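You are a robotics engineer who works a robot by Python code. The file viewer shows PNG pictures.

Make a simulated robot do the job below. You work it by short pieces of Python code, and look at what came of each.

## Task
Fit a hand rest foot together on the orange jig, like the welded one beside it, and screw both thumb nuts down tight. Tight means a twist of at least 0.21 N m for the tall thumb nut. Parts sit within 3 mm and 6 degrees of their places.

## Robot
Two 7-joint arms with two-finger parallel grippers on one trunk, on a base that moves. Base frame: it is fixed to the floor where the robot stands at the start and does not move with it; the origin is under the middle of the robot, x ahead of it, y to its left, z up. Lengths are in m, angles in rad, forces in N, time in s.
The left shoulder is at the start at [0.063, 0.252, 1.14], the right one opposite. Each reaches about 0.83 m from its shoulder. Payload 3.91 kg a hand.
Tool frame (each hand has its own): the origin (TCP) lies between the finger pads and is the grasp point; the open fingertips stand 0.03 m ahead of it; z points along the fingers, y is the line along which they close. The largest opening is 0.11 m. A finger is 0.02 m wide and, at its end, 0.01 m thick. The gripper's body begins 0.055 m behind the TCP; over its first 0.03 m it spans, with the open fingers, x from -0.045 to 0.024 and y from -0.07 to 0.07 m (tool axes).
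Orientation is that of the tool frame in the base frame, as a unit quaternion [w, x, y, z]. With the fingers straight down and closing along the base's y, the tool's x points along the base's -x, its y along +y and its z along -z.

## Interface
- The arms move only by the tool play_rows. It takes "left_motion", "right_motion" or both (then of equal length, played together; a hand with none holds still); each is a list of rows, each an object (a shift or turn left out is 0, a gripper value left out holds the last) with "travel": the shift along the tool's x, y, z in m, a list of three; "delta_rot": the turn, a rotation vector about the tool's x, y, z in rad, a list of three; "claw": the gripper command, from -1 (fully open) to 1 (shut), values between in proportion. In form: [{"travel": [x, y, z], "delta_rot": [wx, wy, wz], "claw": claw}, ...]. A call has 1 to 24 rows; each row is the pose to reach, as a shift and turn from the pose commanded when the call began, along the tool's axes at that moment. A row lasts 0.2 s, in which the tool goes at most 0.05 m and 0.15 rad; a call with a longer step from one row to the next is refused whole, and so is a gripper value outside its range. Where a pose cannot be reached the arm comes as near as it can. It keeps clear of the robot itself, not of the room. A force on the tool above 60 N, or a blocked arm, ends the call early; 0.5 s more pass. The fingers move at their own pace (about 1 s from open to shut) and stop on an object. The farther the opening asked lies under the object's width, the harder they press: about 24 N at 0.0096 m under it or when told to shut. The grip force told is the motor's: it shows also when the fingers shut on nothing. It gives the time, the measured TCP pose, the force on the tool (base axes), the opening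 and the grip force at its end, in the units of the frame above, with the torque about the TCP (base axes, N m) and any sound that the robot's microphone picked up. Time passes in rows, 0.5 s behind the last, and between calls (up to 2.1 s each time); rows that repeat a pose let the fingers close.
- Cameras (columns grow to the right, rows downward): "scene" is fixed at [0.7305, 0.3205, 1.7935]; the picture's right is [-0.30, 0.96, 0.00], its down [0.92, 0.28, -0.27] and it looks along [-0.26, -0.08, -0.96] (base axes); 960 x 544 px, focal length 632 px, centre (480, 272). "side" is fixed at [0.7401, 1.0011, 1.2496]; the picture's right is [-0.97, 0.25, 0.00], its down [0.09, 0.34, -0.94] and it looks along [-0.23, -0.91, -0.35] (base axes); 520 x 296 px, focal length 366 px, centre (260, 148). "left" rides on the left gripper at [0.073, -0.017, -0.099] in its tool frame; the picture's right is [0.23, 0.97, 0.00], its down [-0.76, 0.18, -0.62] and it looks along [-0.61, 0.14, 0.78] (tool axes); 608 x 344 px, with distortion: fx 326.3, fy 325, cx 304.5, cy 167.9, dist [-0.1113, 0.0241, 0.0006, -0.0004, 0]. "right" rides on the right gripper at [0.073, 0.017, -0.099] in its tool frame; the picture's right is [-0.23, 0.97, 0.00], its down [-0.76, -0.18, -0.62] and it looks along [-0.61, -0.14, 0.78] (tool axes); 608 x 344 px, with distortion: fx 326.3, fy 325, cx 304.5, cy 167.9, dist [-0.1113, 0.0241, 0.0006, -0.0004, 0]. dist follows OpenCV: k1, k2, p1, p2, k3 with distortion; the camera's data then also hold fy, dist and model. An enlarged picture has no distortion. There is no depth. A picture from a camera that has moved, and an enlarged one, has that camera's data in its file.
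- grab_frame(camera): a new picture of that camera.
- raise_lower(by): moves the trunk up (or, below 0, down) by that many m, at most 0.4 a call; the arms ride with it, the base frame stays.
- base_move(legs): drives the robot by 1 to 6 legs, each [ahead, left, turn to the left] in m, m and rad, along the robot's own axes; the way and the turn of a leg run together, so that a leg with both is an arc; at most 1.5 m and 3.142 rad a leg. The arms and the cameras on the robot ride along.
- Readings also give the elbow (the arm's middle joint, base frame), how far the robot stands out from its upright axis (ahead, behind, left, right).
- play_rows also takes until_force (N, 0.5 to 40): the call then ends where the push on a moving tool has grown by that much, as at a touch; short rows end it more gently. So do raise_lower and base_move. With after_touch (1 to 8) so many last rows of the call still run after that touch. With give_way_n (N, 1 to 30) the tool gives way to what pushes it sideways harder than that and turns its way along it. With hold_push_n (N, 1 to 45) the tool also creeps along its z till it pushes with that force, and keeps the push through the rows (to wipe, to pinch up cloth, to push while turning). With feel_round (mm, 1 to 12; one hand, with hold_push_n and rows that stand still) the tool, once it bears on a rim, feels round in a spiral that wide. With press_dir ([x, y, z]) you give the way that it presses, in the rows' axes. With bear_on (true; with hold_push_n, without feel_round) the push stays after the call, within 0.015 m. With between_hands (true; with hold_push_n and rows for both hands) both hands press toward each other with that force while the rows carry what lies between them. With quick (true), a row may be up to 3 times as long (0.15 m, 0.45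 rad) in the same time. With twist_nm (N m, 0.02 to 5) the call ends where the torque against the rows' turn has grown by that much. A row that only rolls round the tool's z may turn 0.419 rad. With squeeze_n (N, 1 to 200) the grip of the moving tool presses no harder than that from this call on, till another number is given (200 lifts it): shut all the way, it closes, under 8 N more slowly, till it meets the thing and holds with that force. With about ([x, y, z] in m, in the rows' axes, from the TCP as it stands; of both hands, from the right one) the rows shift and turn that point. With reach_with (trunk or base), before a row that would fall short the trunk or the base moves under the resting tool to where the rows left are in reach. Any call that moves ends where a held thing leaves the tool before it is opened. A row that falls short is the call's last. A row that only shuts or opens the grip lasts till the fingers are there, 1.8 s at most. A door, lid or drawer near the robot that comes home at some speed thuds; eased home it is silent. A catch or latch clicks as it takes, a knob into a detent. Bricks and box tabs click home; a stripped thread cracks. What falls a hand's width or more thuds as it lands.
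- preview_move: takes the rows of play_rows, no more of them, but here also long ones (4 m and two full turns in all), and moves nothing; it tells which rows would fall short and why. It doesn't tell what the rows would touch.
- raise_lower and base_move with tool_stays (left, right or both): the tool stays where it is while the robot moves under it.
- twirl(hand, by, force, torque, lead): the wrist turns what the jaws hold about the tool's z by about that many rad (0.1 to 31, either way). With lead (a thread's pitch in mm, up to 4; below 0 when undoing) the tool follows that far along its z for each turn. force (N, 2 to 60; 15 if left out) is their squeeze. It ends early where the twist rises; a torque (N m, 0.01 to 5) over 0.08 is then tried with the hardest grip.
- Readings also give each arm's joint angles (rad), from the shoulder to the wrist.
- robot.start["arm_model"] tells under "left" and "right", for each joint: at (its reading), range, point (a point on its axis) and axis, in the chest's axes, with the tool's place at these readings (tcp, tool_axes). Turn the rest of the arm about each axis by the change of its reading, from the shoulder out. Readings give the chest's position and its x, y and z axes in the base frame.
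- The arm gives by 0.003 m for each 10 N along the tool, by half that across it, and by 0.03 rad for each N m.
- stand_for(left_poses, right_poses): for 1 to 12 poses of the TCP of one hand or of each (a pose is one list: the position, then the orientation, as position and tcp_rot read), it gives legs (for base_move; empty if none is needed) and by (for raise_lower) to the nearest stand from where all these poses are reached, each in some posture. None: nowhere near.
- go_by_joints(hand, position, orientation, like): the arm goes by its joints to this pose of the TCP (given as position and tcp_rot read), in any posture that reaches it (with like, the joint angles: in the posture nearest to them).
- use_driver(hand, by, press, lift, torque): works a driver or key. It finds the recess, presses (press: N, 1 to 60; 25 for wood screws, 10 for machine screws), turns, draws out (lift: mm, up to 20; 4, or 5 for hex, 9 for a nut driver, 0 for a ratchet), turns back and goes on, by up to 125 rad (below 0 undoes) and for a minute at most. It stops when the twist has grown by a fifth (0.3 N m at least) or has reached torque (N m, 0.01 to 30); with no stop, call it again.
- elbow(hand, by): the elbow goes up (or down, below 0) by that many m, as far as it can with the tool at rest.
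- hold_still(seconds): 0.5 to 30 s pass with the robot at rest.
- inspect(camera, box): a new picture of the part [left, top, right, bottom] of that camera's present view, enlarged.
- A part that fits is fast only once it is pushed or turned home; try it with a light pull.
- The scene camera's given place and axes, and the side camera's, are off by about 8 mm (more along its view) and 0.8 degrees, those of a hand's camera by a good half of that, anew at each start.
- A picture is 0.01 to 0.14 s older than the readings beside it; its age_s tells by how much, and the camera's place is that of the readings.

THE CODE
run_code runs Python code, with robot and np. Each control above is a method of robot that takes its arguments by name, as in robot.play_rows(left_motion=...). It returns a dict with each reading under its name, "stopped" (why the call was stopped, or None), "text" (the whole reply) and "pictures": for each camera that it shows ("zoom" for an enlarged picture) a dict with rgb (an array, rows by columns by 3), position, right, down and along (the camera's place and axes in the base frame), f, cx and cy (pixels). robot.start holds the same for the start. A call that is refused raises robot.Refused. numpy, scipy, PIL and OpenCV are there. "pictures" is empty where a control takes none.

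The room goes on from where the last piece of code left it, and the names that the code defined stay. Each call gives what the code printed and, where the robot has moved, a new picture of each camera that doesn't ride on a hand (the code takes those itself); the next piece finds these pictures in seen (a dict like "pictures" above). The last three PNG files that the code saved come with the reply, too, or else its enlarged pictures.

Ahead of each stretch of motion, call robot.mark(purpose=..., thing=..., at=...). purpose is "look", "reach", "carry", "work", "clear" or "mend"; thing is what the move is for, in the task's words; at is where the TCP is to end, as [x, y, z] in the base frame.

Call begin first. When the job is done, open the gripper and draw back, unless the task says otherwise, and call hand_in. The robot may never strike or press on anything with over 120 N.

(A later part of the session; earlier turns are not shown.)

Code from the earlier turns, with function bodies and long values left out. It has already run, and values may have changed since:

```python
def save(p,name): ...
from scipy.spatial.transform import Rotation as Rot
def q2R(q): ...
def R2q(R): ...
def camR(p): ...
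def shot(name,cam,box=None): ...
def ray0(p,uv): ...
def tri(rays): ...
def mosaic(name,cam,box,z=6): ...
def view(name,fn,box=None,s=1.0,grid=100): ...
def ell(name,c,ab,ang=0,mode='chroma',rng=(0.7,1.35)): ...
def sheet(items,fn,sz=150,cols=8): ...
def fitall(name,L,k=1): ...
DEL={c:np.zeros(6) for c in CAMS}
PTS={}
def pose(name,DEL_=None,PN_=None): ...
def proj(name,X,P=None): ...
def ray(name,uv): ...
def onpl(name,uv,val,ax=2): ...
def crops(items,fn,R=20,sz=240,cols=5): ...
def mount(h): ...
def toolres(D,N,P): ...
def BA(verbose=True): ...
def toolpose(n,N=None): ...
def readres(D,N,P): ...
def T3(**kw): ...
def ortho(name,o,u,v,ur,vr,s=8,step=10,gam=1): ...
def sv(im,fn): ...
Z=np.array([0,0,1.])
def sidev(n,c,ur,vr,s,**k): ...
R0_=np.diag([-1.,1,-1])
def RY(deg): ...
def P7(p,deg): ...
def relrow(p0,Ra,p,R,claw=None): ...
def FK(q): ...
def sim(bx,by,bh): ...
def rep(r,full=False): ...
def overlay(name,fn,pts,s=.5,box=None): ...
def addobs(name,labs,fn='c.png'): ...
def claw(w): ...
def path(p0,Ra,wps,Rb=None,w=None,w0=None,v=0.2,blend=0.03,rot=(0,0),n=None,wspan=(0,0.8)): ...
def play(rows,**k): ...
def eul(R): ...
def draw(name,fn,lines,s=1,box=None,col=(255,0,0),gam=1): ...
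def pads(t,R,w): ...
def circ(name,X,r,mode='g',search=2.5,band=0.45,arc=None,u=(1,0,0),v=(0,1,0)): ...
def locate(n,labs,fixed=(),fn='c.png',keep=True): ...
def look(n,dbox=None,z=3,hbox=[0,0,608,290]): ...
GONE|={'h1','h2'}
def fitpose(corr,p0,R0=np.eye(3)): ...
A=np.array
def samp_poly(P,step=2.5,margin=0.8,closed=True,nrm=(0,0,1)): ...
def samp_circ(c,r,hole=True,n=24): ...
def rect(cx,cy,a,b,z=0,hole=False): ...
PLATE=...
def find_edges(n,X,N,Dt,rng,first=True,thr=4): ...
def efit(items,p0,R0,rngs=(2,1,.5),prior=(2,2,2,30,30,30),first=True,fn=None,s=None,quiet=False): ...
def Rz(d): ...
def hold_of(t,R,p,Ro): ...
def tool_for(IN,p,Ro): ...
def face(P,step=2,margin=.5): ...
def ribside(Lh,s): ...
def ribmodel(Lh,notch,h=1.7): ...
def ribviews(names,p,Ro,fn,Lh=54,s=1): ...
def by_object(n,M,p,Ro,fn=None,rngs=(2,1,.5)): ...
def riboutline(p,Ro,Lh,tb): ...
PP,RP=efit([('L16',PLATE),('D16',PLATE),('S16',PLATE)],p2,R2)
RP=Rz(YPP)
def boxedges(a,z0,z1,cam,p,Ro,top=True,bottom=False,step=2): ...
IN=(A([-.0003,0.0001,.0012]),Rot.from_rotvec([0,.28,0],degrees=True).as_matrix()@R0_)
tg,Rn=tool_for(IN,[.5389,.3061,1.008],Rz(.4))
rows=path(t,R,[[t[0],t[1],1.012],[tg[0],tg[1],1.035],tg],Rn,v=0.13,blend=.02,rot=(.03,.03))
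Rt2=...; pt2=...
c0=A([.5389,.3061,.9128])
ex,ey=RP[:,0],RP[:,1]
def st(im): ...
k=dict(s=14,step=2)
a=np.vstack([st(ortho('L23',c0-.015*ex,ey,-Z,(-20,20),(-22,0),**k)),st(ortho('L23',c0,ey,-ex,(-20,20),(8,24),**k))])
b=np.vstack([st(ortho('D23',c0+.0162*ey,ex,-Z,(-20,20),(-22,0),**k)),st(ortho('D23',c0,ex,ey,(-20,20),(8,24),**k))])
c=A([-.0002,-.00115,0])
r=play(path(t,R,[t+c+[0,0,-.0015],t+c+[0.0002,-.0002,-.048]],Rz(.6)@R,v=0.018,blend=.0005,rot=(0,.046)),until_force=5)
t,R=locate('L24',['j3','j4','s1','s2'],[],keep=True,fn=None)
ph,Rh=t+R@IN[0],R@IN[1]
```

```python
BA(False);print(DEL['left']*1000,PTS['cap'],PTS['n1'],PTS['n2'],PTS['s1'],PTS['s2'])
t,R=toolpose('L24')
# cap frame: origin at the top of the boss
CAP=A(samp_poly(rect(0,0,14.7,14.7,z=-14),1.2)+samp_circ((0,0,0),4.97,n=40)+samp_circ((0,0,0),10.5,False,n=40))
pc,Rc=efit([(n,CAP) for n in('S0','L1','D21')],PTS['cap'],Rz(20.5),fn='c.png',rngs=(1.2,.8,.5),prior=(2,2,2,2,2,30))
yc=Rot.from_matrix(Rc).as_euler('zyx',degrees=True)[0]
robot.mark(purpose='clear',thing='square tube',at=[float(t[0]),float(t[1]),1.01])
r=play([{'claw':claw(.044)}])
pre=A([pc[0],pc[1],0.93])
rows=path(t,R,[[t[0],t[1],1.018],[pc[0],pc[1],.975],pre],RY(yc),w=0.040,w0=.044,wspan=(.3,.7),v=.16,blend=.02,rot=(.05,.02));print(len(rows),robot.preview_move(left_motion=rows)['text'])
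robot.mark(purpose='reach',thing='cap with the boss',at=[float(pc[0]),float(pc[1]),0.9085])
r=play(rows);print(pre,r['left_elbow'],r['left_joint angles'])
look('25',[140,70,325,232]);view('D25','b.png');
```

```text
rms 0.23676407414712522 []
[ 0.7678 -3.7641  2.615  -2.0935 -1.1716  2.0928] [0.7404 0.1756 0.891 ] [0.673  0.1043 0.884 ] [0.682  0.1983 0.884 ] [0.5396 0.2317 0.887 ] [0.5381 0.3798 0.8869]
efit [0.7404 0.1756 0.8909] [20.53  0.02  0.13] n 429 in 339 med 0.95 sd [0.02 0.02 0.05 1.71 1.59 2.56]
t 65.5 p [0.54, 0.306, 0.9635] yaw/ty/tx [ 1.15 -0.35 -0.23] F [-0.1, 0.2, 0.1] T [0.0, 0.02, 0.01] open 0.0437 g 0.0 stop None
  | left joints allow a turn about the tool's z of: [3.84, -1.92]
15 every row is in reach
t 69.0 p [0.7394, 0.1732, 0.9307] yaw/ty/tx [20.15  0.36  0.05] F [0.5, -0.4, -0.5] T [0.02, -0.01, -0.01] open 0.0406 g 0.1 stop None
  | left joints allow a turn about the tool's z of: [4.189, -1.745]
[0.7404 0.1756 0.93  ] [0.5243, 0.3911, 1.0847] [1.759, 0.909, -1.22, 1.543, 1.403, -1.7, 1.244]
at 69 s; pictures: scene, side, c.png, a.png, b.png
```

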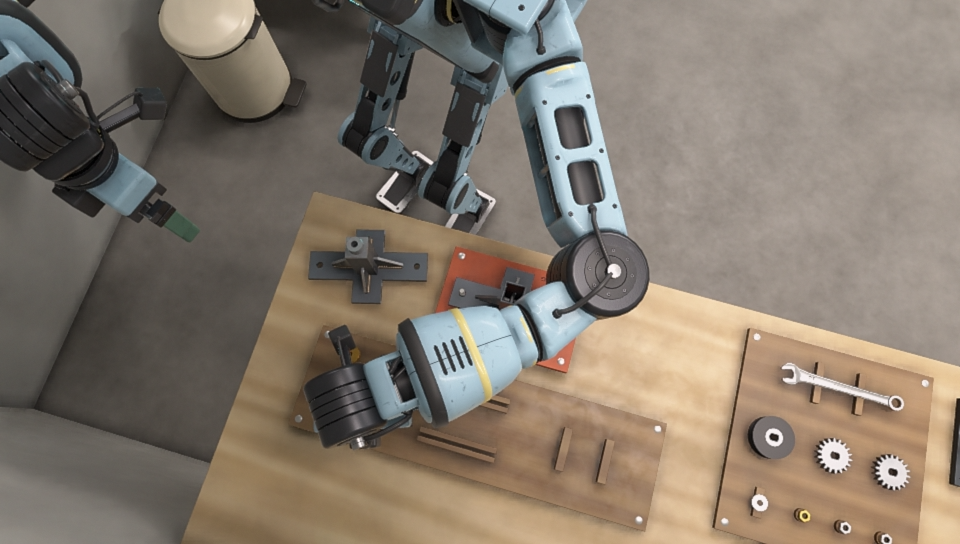

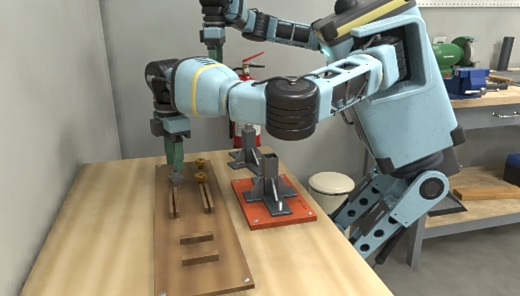

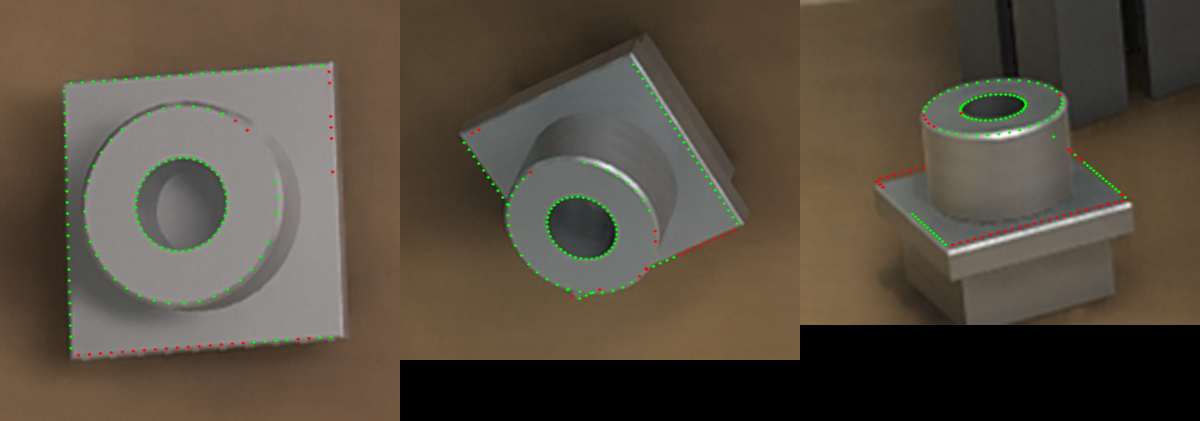

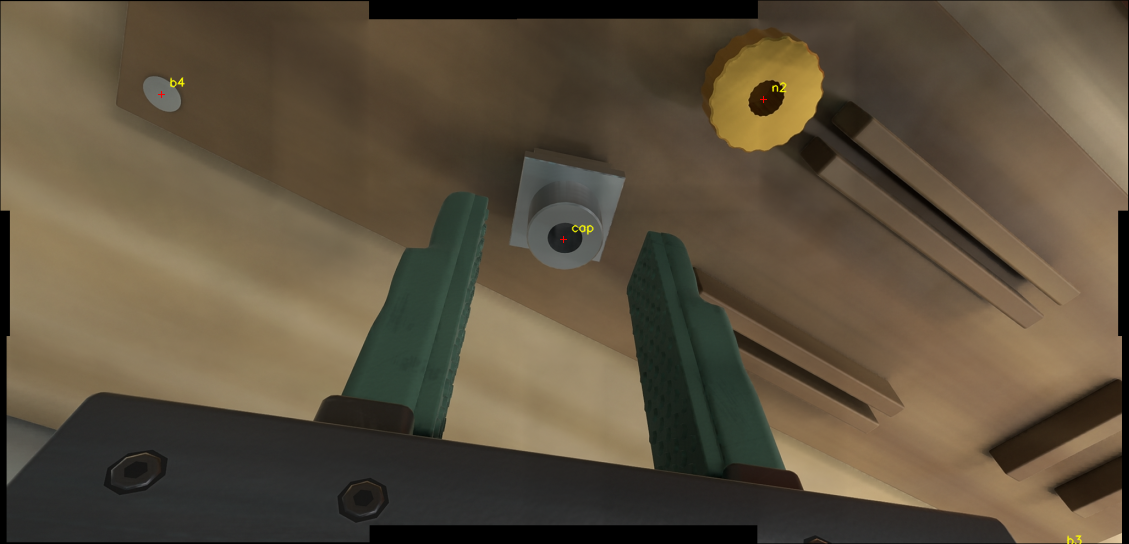

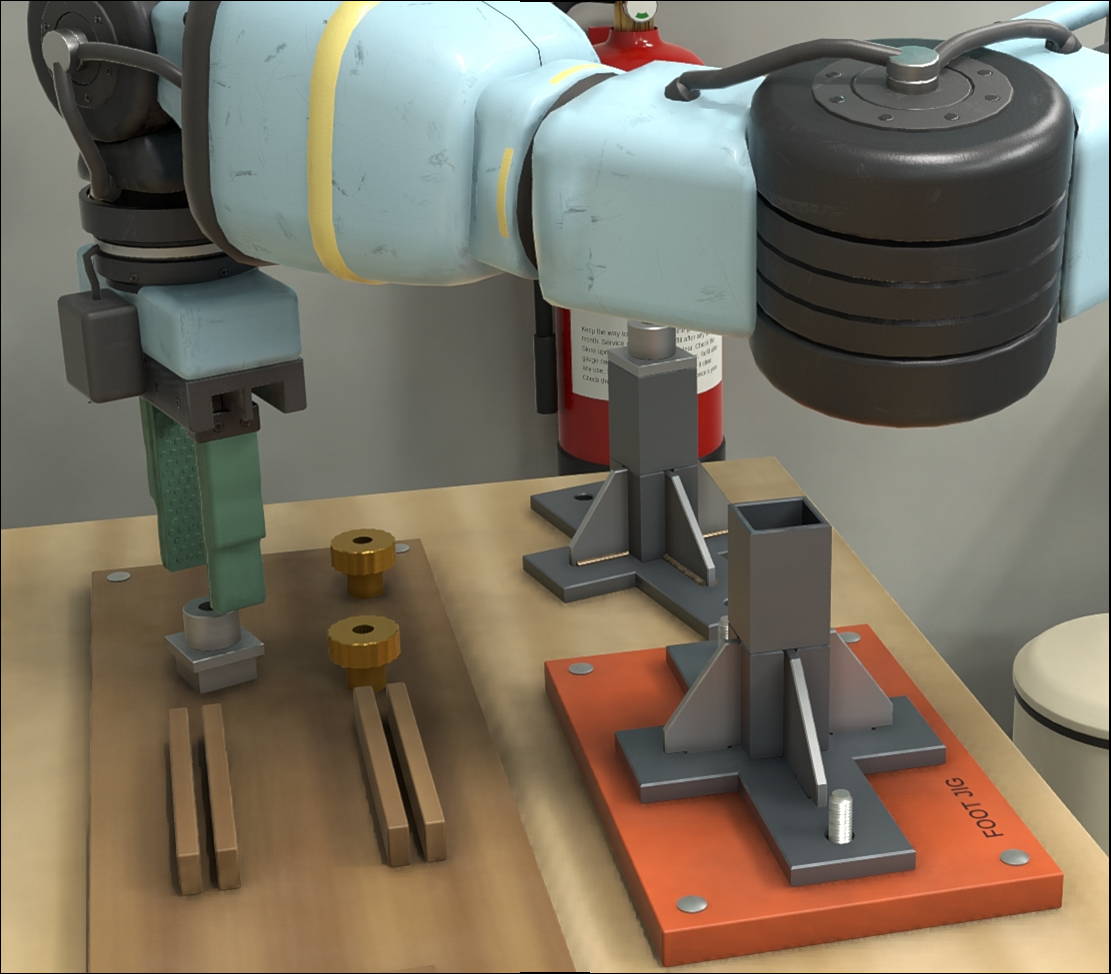

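```python
t,R=locate('L25',['b4','n2','cap'],[],keep=True,fn=None)
mosaic('S25','scene',[435,250,595,340])
pT,RT=A([.5392,.3063,.961]),Rz(.8)
pT,RT=efit([(n,boxedges(15,-46,0,n,pT,RT)) for n in('D25',)]+[('S25',A(samp_poly(rect(0,0,14.85,14.85,z=-.15),1)))],pT,RT,first=False,rngs=(1.2,.8,.5),prior=(2,2,1,5,5,20))
sv(ortho('S25',pT,RT[:,1],RT[:,0],(-20,20),(-20,20),14,step=5,gam=.7),'b.png')
tg=A([pc[0],pc[1],.9088])
rows=path(t,R,[tg],RY(yc),w=.033,v=.04);rows.append(dict(rows[-1],claw=1))
r=play(rows);print(r['left_elbow'])
look('26',[140,110,230,200]);t,R=locate('L26',['n2','b4'],[],keep=True,fn=None)
pc2,Rc2=efit([('L26',CAP)],pc,Rc,fn='c.png',rngs=(2,1,.5),prior=(2,2,.5,5,5,30))
print(R.T@(pc2-t)*1000,Rot.from_matrix(R.T@Rc2@R0_).as_rotvec(degrees=True))
```

```text
loc [0.7388 0.1734 0.9294] [20.19  0.36  0.04] sd [0.09 0.11 0.13 1.24 1.4  0.64] res [ 0.2 -0.3 -0.2 -0.3 -0.1  0.7]
efit [0.54   0.3066 0.9611] [ 1.06  0.26 -0.69] n 195 in 183 med 0.57 sd [0.04 0.02 0.1  6.22 2.23 2.34]
t 70.6 p [0.7421, 0.1766, 0.9101] yaw/ty/tx [20.62 -0.32  0.17] F [-0.2, 0.3, -0.4] T [-0.05, -0.04, -0.01] open 0.0216 g 24.7 stop None
  | left joints allow a turn about the tool's z of: [4.189, -1.745]
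[0.521, 0.3945, 1.0776]
loc [0.7416 0.1767 0.9095] [20.75 -0.    0.09] sd [0.07 0.11 0.14 1.43 1.44 0.66] res [-0.1  0.   0.1 -0. ]
efit [0.7405 0.1764 0.8902] [22.3   0.26  0.07] n 137 in 105 med 0.45 sd [0.09 0.06 0.16 1.84 2.63 2.48]
[ 1.0553  0.1072 19.236 ] [-0.0747  0.2573 -1.558 ]
at 71 s; pictures: scene, side, b.png, a.png, c.png
```

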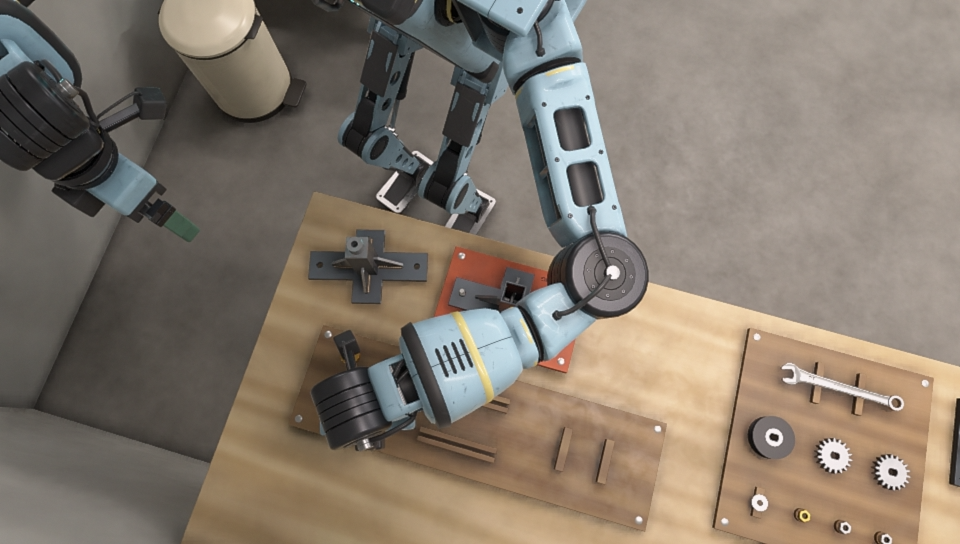

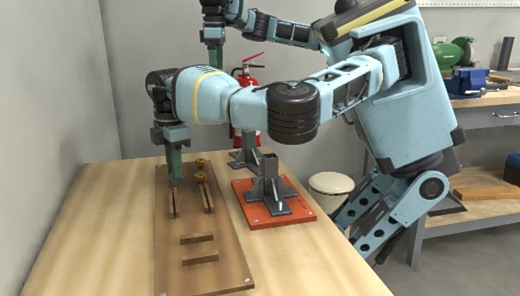

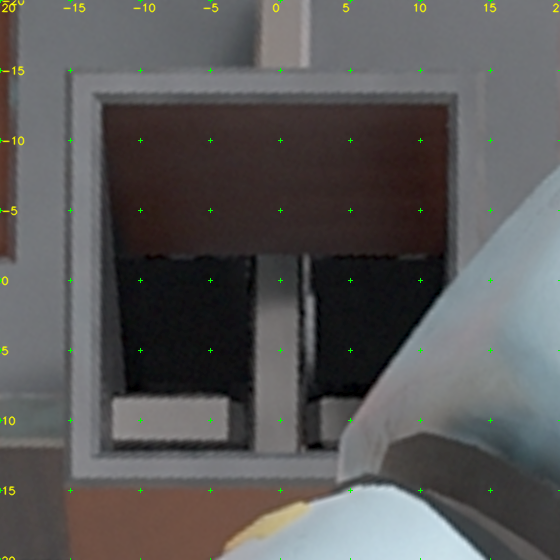

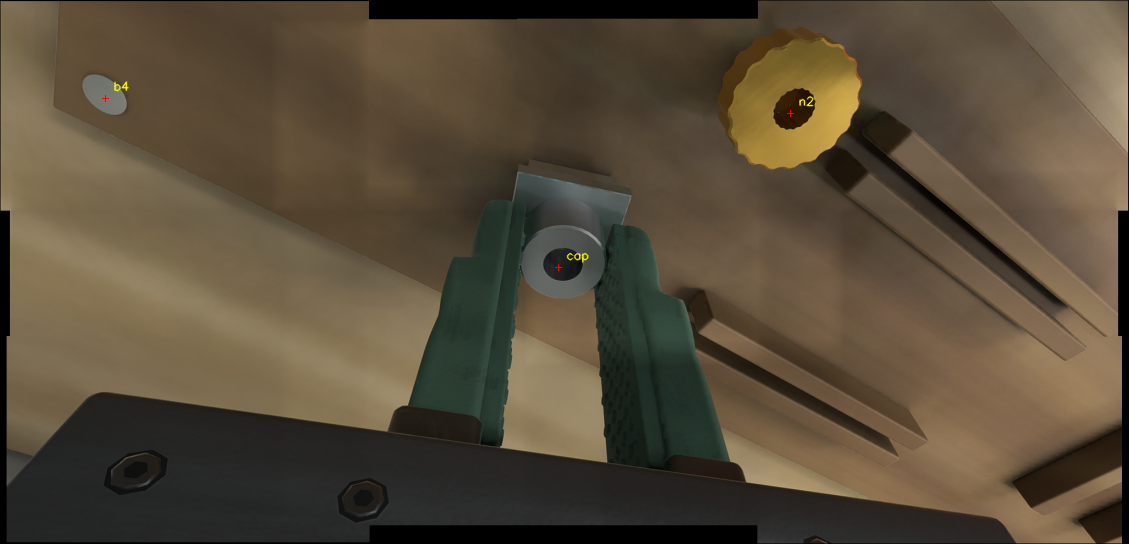

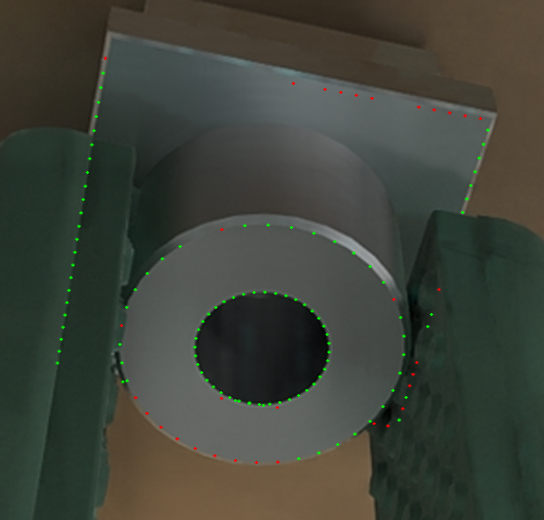

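```python
X,rr,e,im=circ('L26',[pc2[0],pc2[1],.8909],4.97);print(X,rr)
Rc3=Rz(20.75)
sv(np.hstack([st(ortho('L26',X-[0,0,.014],Rc3[:,1],Rc3[:,0],(-18,18),(-18,4),15,step=2)),st(ortho('L25',pc-[0,0,.014],Rc[:,1],Rc[:,0],(-18,18),(-18,4),15,step=2))]),'a.png')
```

```text
[0.7402 0.1762 0.8909] 4.927491864088456
at 71 s; pictures: a.png
```

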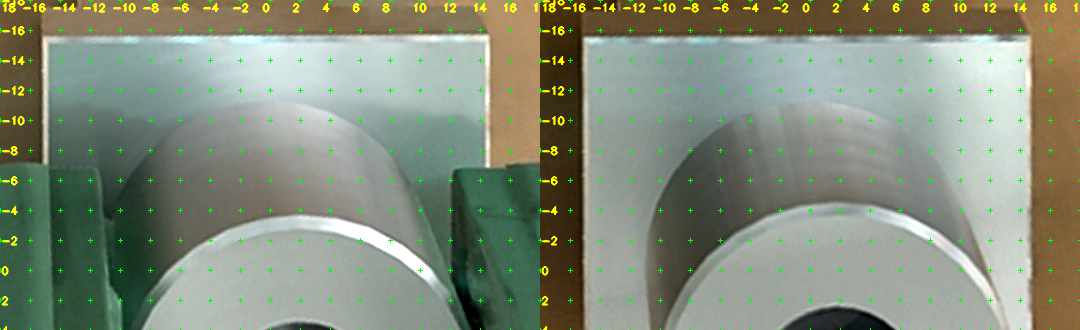

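```python
IN=hold_of(t,R,X,Rz(20.95));print(IN[0]*1000);GONE.add('cap')
pT=A([.5396,.3064,.961])
tg,Rn=tool_for(IN,[pT[0],pT[1],.9985],Rz(1.0))
rows=path(t,R,[[t[0],t[1],.98],[tg[0]+.05,tg[1]-.032,1.04],[tg[0],tg[1],1.04],tg],Rn,v=0.15,blend=.02,rot=(.03,.03));print(len(rows),robot.preview_move(left_motion=rows)['text'])
robot.mark(purpose='carry',thing='cap with the boss',at=[float(tg[0]),float(tg[1]),0.9996])
r=play(rows);print(tg,r['left_elbow'])
look('27',[220,90,325,232]);view('D27','b.png',[150,100,480,560],s=1.8);
t,R=locate('L27',['j3','j4','b1','n1','n2','s1','s2'],[],keep=True,fn=None)
ph,Rh=t+R@IN[0],R@IN[1]
print('bottom',ph+Rh@[0,0,-.032],Rot.from_matrix(Rh).as_euler('zyx',degrees=True))
k=dict(s=14,step=2);ex,ey=Rz(1)[:,0],Rz(1)[:,1]
sv(np.hstack([st(ortho('L27',pT-.015*ex,ey,-Z,(-20,20),(-26,10),**k)),st(ortho('D27',pT+.012*ey,ex,-Z,(-20,20),(-26,10),**k))]),'c.png')
```

```text
[ 1.4766 -0.0036 18.5596]
16 every row is in reach
t 74.3 p [0.5409, 0.3052, 1.018] yaw/ty/tx [ 0.57 -0.23  0.  ] F [0.1, -0.3, -0.7] T [0.03, 0.01, 0.0] open 0.0214 g 24.0 stop None
  | left joints allow a turn about the tool's z of: [3.84, -1.92]
[0.5411 0.3064 1.0171] [0.3472, 0.5394, 1.1516]
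loc [0.5401 0.3054 1.0165] [ 0.6  -0.26  0.04] sd [0.12 0.09 0.11 0.44 0.86 0.24] res [ 0.4  0.1 -0.  -0.3  0.4  0.1 -0.4  0.1 -0.6 -0.   0.6  0.5 -0.3 -0.7]
bottom [0.5388 0.3054 0.966 ] [ 0.8077 -0.2256 -0.0463]
at 74 s; pictures: scene, side, a.png, b.png, c.png
```

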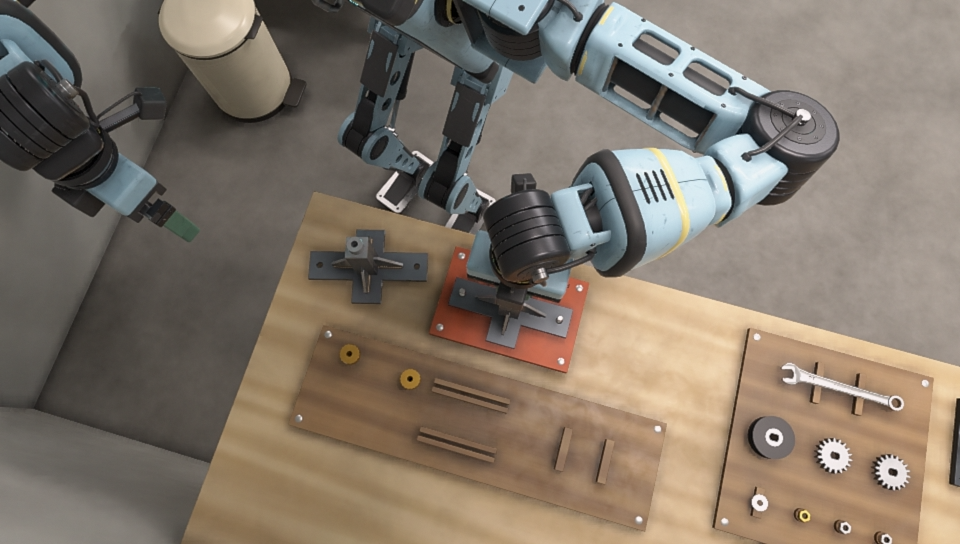

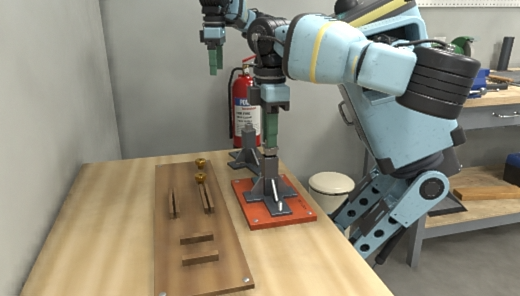

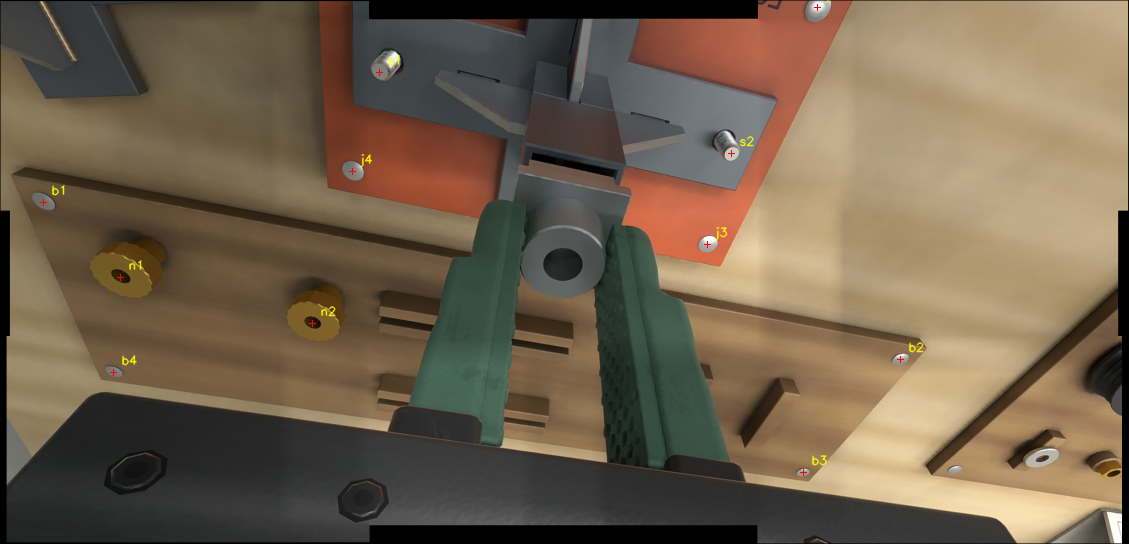

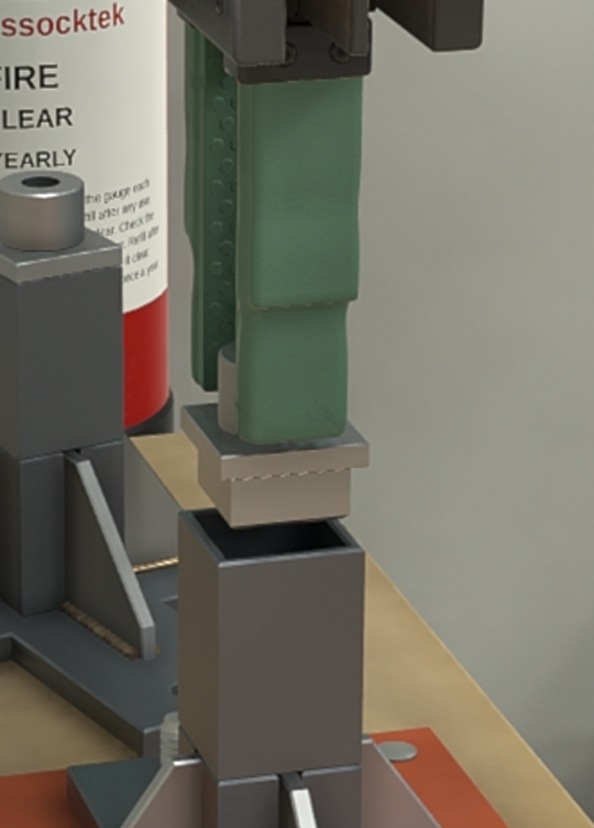

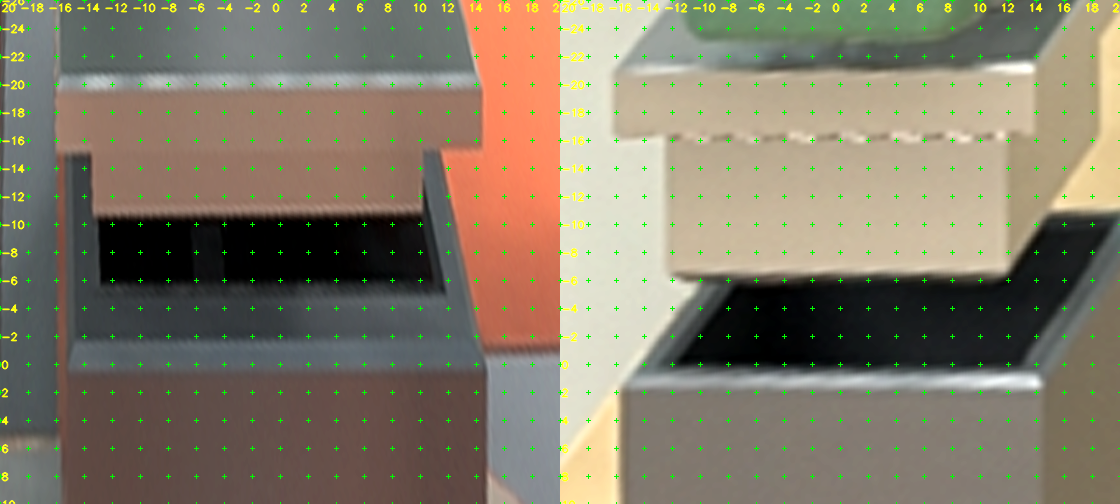

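```python
c=A([.0005,.0006,0])
robot.mark(purpose='work',thing='cap with the boss',at=[float(t[0]+c[0]),float(t[1]+c[1]),0.9996])
r=play(path(t,R,[t+c+[0,0,-.003],t+c+[0,0,-.0205]],v=0.015,blend=.001),until_force=6)
look('28',[220,90,325,232]);view('D28','b.png',[150,100,480,560],s=1.8);
t,R=locate('L28',['j3','j4','s1','s2','n1','n2'],[],keep=True,fn=None)
ph,Rh=t+R@IN[0],R@IN[1];print('top',ph)
```

```text
t 76.8 p [0.5417, 0.3067, 1.0009] yaw/ty/tx [ 0.57 -0.34  0.12] F [0.1, 0.2, -0.4] T [0.02, 0.01, -0.01] open 0.0214 g 23.7 stop stopped in row 10 (left hand): the force on the tool changed by as much as was asked; the commanded pose now lies on the row's line, as far along as the tool got
  | left joints allow a turn about the tool's z of: [3.84, -1.92] | stopped in row 10 (left hand): the force on the tool changed by as much as was asked; the commanded pose now lies on the row's line, as far along as the tool got
loc [0.5411 0.3067 0.9996] [ 0.57 -0.35  0.03] sd [0.12 0.1  0.1  0.58 0.91 0.29] res [ 0.3  0.5  0.1 -0.   0.   0.4 -0.2 -0.8  0.   0.1 -0.3 -0.2]
top [0.5398 0.3067 0.9811]
at 77 s; pictures: scene, side, a.png, b.png
```

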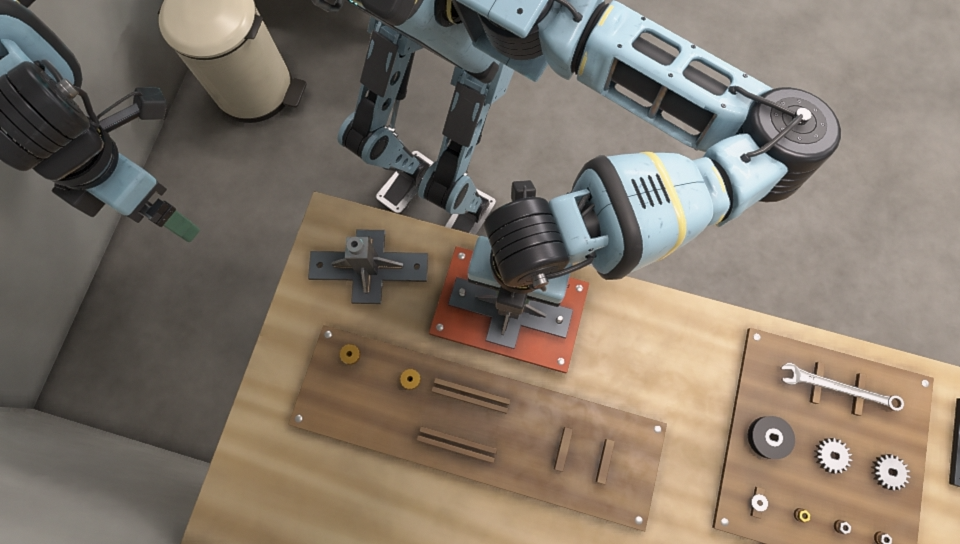

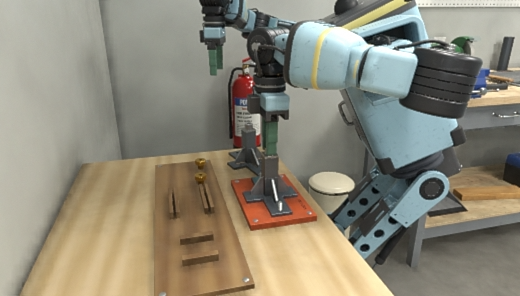

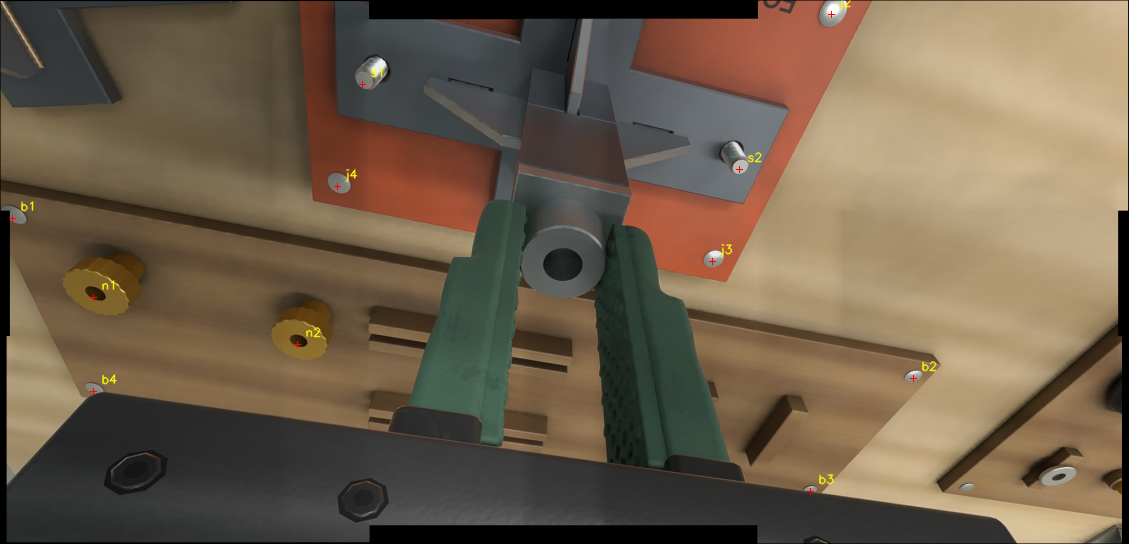

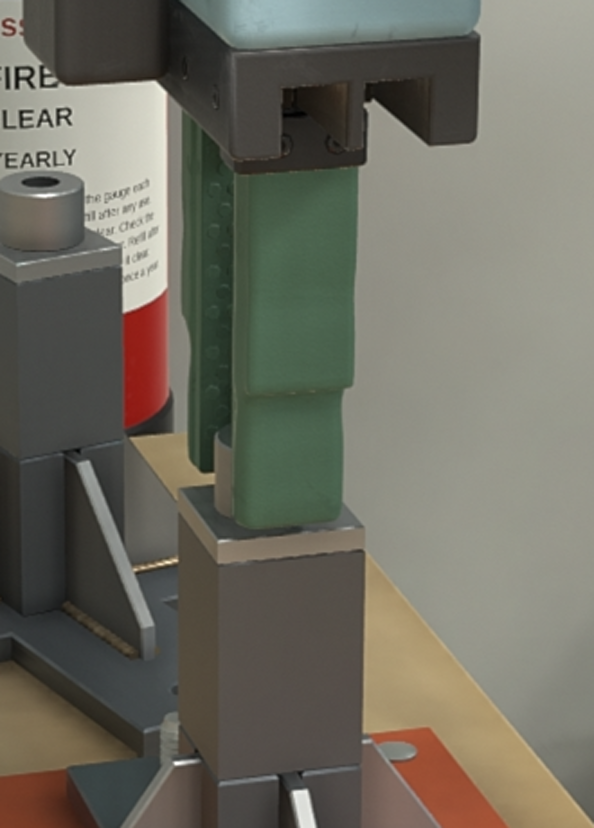

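```python
def toolray(n,hn,uv):
    o,d=ray(n,uv);t_,R_=toolpose(hn);return R_.T@(o-t_),R_.T@d
print('camera housing low corner',tri([toolray('D12','L12',A((362,305))/1.3),toolray('D13','L13',A((578,238))/1.4),toolray('D5','L5',A((777,94))/1.1)]))
robot.mark(purpose='clear',thing='cap with the boss',at=[float(t[0]),float(t[1]),1.025])
r=play([{'claw':claw(.036)}])
n1=PTS['n1'];pre=A([n1[0],n1[1],0.923])
rows=path(t,R,[[t[0],t[1],1.033],[n1[0],n1[1],.975],pre],RY(-40),w=0.044,w0=.036,wspan=(.1,.7),v=.16,blend=.018,rot=(.035,.02));print(len(rows),robot.preview_move(left_motion=rows)['text'])
robot.mark(purpose='reach',thing='first thumb nut',at=[float(n1[0]),float(n1[1]),0.9045])
r=play(rows);print(pre,r['left_elbow'],r['left_joint angles'])
look('29',[160,80,325,232]);view('D29','b.png');
```

```text
camera housing low corner (array([ 0.0855, -0.0128, -0.0972]), [np.float64(0.00018184654140326106), np.float64(0.00024690625853396076), np.float64(9.913618553154163e-05)])
t 77.3 p [0.5417, 0.3067, 1.0009] yaw/ty/tx [ 0.57 -0.34  0.12] F [0.0, -0.7, 0.1] T [-0.01, 0.0, -0.03] open 0.0366 g 0.1 stop None
  | left joints allow a turn about the tool's z of: [3.84, -1.92]
15 every row is in reach
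t 80.6 p [0.6743, 0.1028, 0.9227] yaw/ty/tx [-39.77   0.4   -0.1 ] F [-0.9, -0.9, 0.0] T [0.03, 0.0, 0.04] open 0.0422 g 0.1 stop None
  | left joints allow a turn about the tool's z of: [3.491, -2.618]
[0.673  0.1043 0.923 ] [0.5327, 0.3711, 1.0669] [1.698, 0.841, -1.19, 1.784, 1.381, -1.737, 0.489]
at 81 s; pictures: scene, side, a.png, b.png
```

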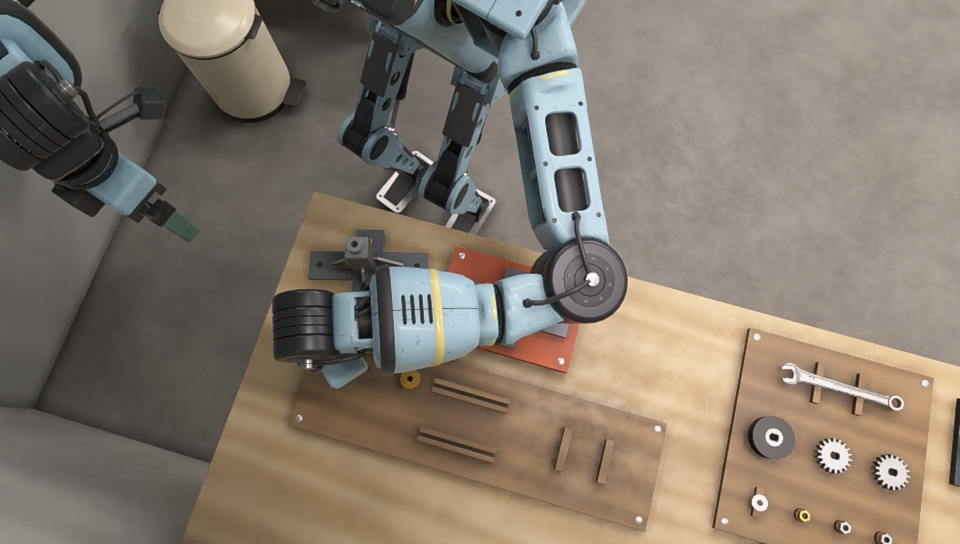

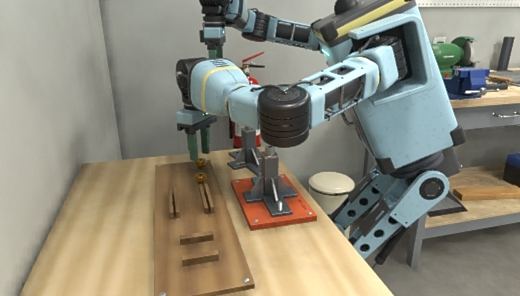

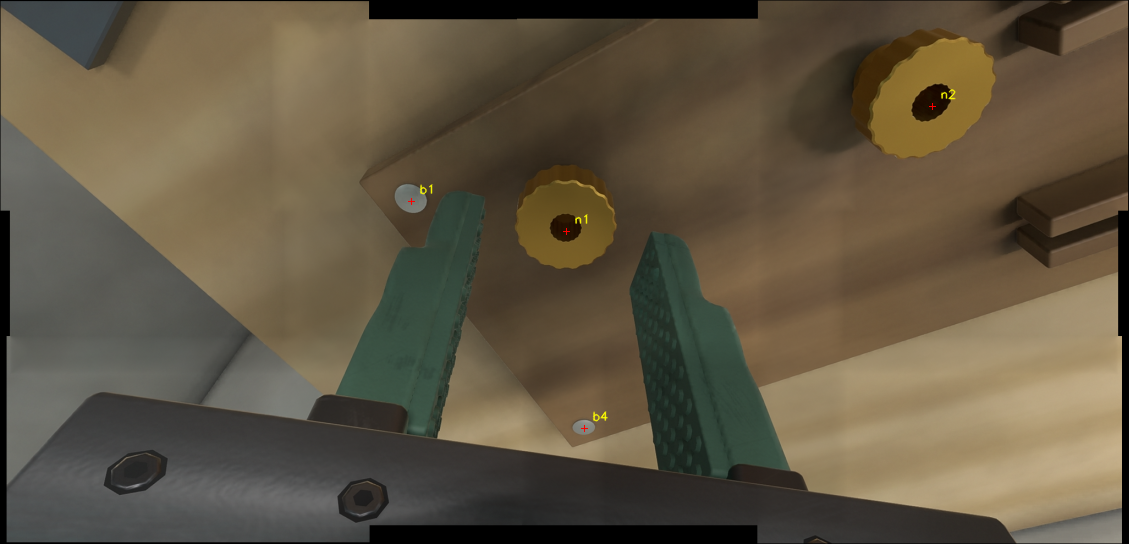

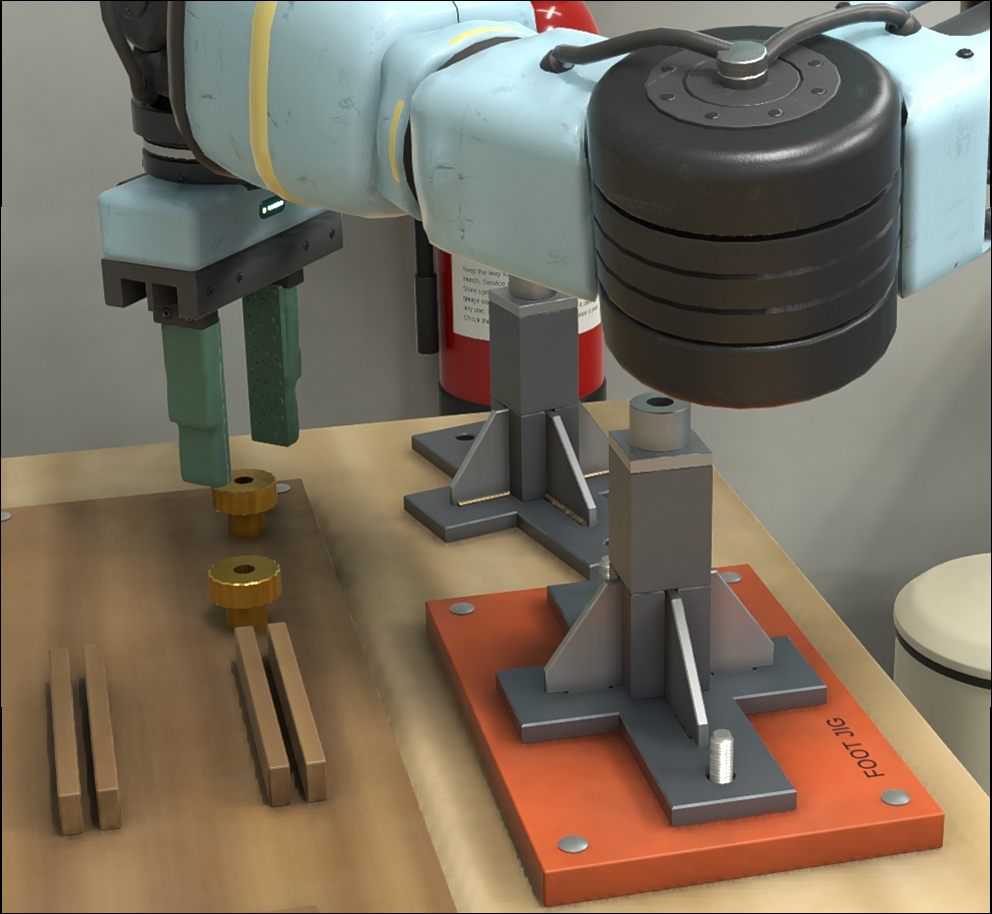

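```python
r=robot.elbow(hand='left',by=0.05);rep(r);print(r['left_elbow'],r['left_joint angles'])
look('30',[160,80,325,232]);t,R=locate('L30',['b1','b4','n1','n2'],['D30'],keep=True,fn='c.png')
```

```text
t 81.8 p [0.6743, 0.1029, 0.923] yaw/ty/tx [-39.62   0.29  -0.14] F [0.4, -0.9, 0.0] T [-0.01, -0.01, 0.01] open 0.0422 g 0.0 stop None
[0.538, 0.3813, 1.1161] [1.948, 0.878, -1.524, 1.785, 1.515, -1.562, 0.511]
loc [0.6732 0.1033 0.9225] [-39.7    0.27  -0.04] sd [0.06 0.08 0.08 0.95 0.8  0.55] res [-0.1 -0.3  0.2 -0.1  0.1  0.5 -0.2 -0.3  0.3  0.1  0.2  0.3]
at 82 s; pictures: scene, side, a.png, c.png
```

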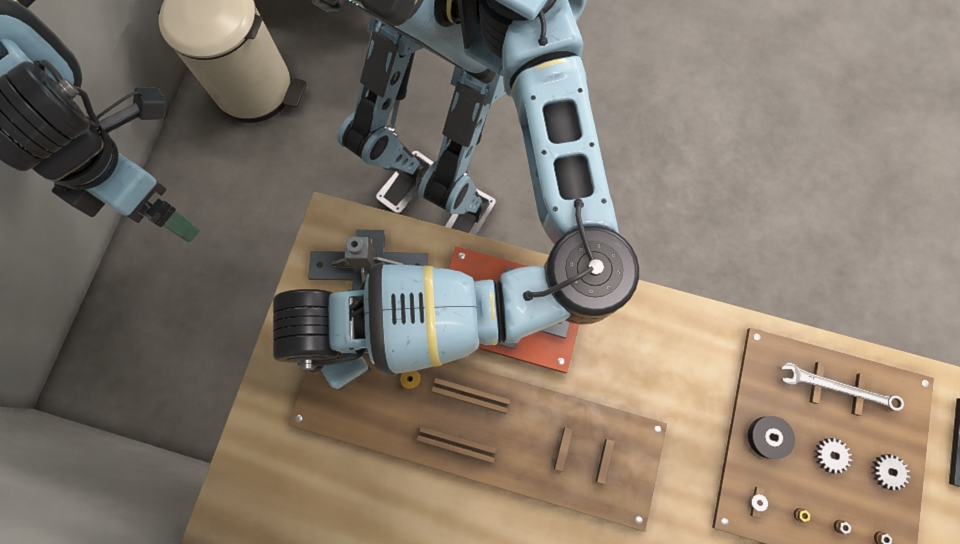

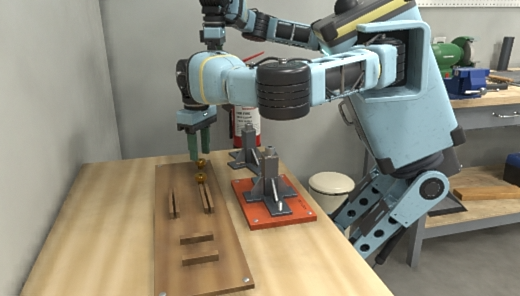

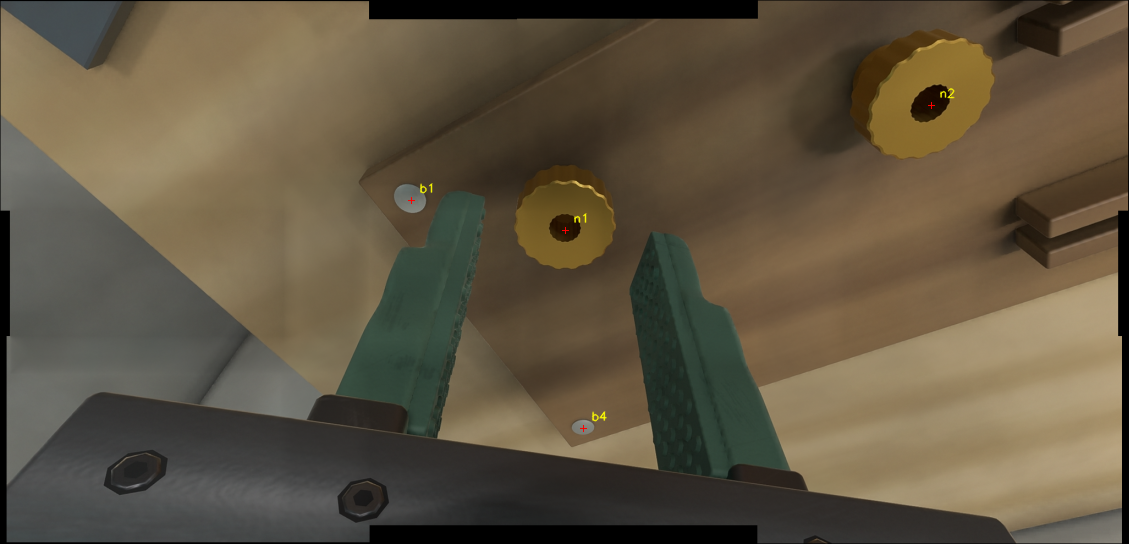

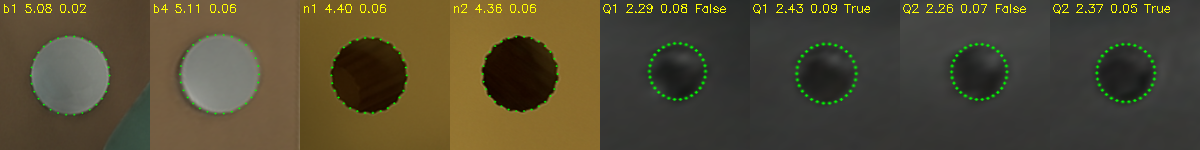

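```python
tg=A([n1[0]-.0003,n1[1]-.0001,.9038])
rows=path(t,R,[tg],RY(-40),w=.037,v=.04);rows.append(dict(rows[-1],claw=1))
r=play(rows);print(r['left_elbow'])
look('31',[160,100,250,200]);t,R=locate('L31',['n2','b1','b4'],[],keep=True,fn=None)
X,rr,e,im=circ('L31',n1,4.37);print(X,rr);IN=hold_of(t,R,X,np.eye(3));print(IN[0]*1000);GONE.add('n1')
view('D31','b.png',s=1.2);
```

```text
t 83.3 p [0.6752, 0.1051, 0.9056] yaw/ty/tx [-40.35  -0.19   0.18] F [1.1, 0.4, -0.4] T [0.01, -0.01, -0.02] open 0.0266 g 23.6 stop None
  | left joints allow a turn about the tool's z of: [3.491, -2.443]
[0.5333, 0.3823, 1.1101]
loc [0.6736 0.1049 0.9044] [-40.24  -0.21   0.16] sd [0.07 0.1  0.08 1.29 0.95 0.69] res [-0.2 -0.1 -0.  -0.   0.1  0.2]
[0.6736 0.1051 0.884 ] 4.383438443480807
[ 0.1894  0.0038 20.4302]
at 83 s; pictures: scene, side, a.png, b.png
```

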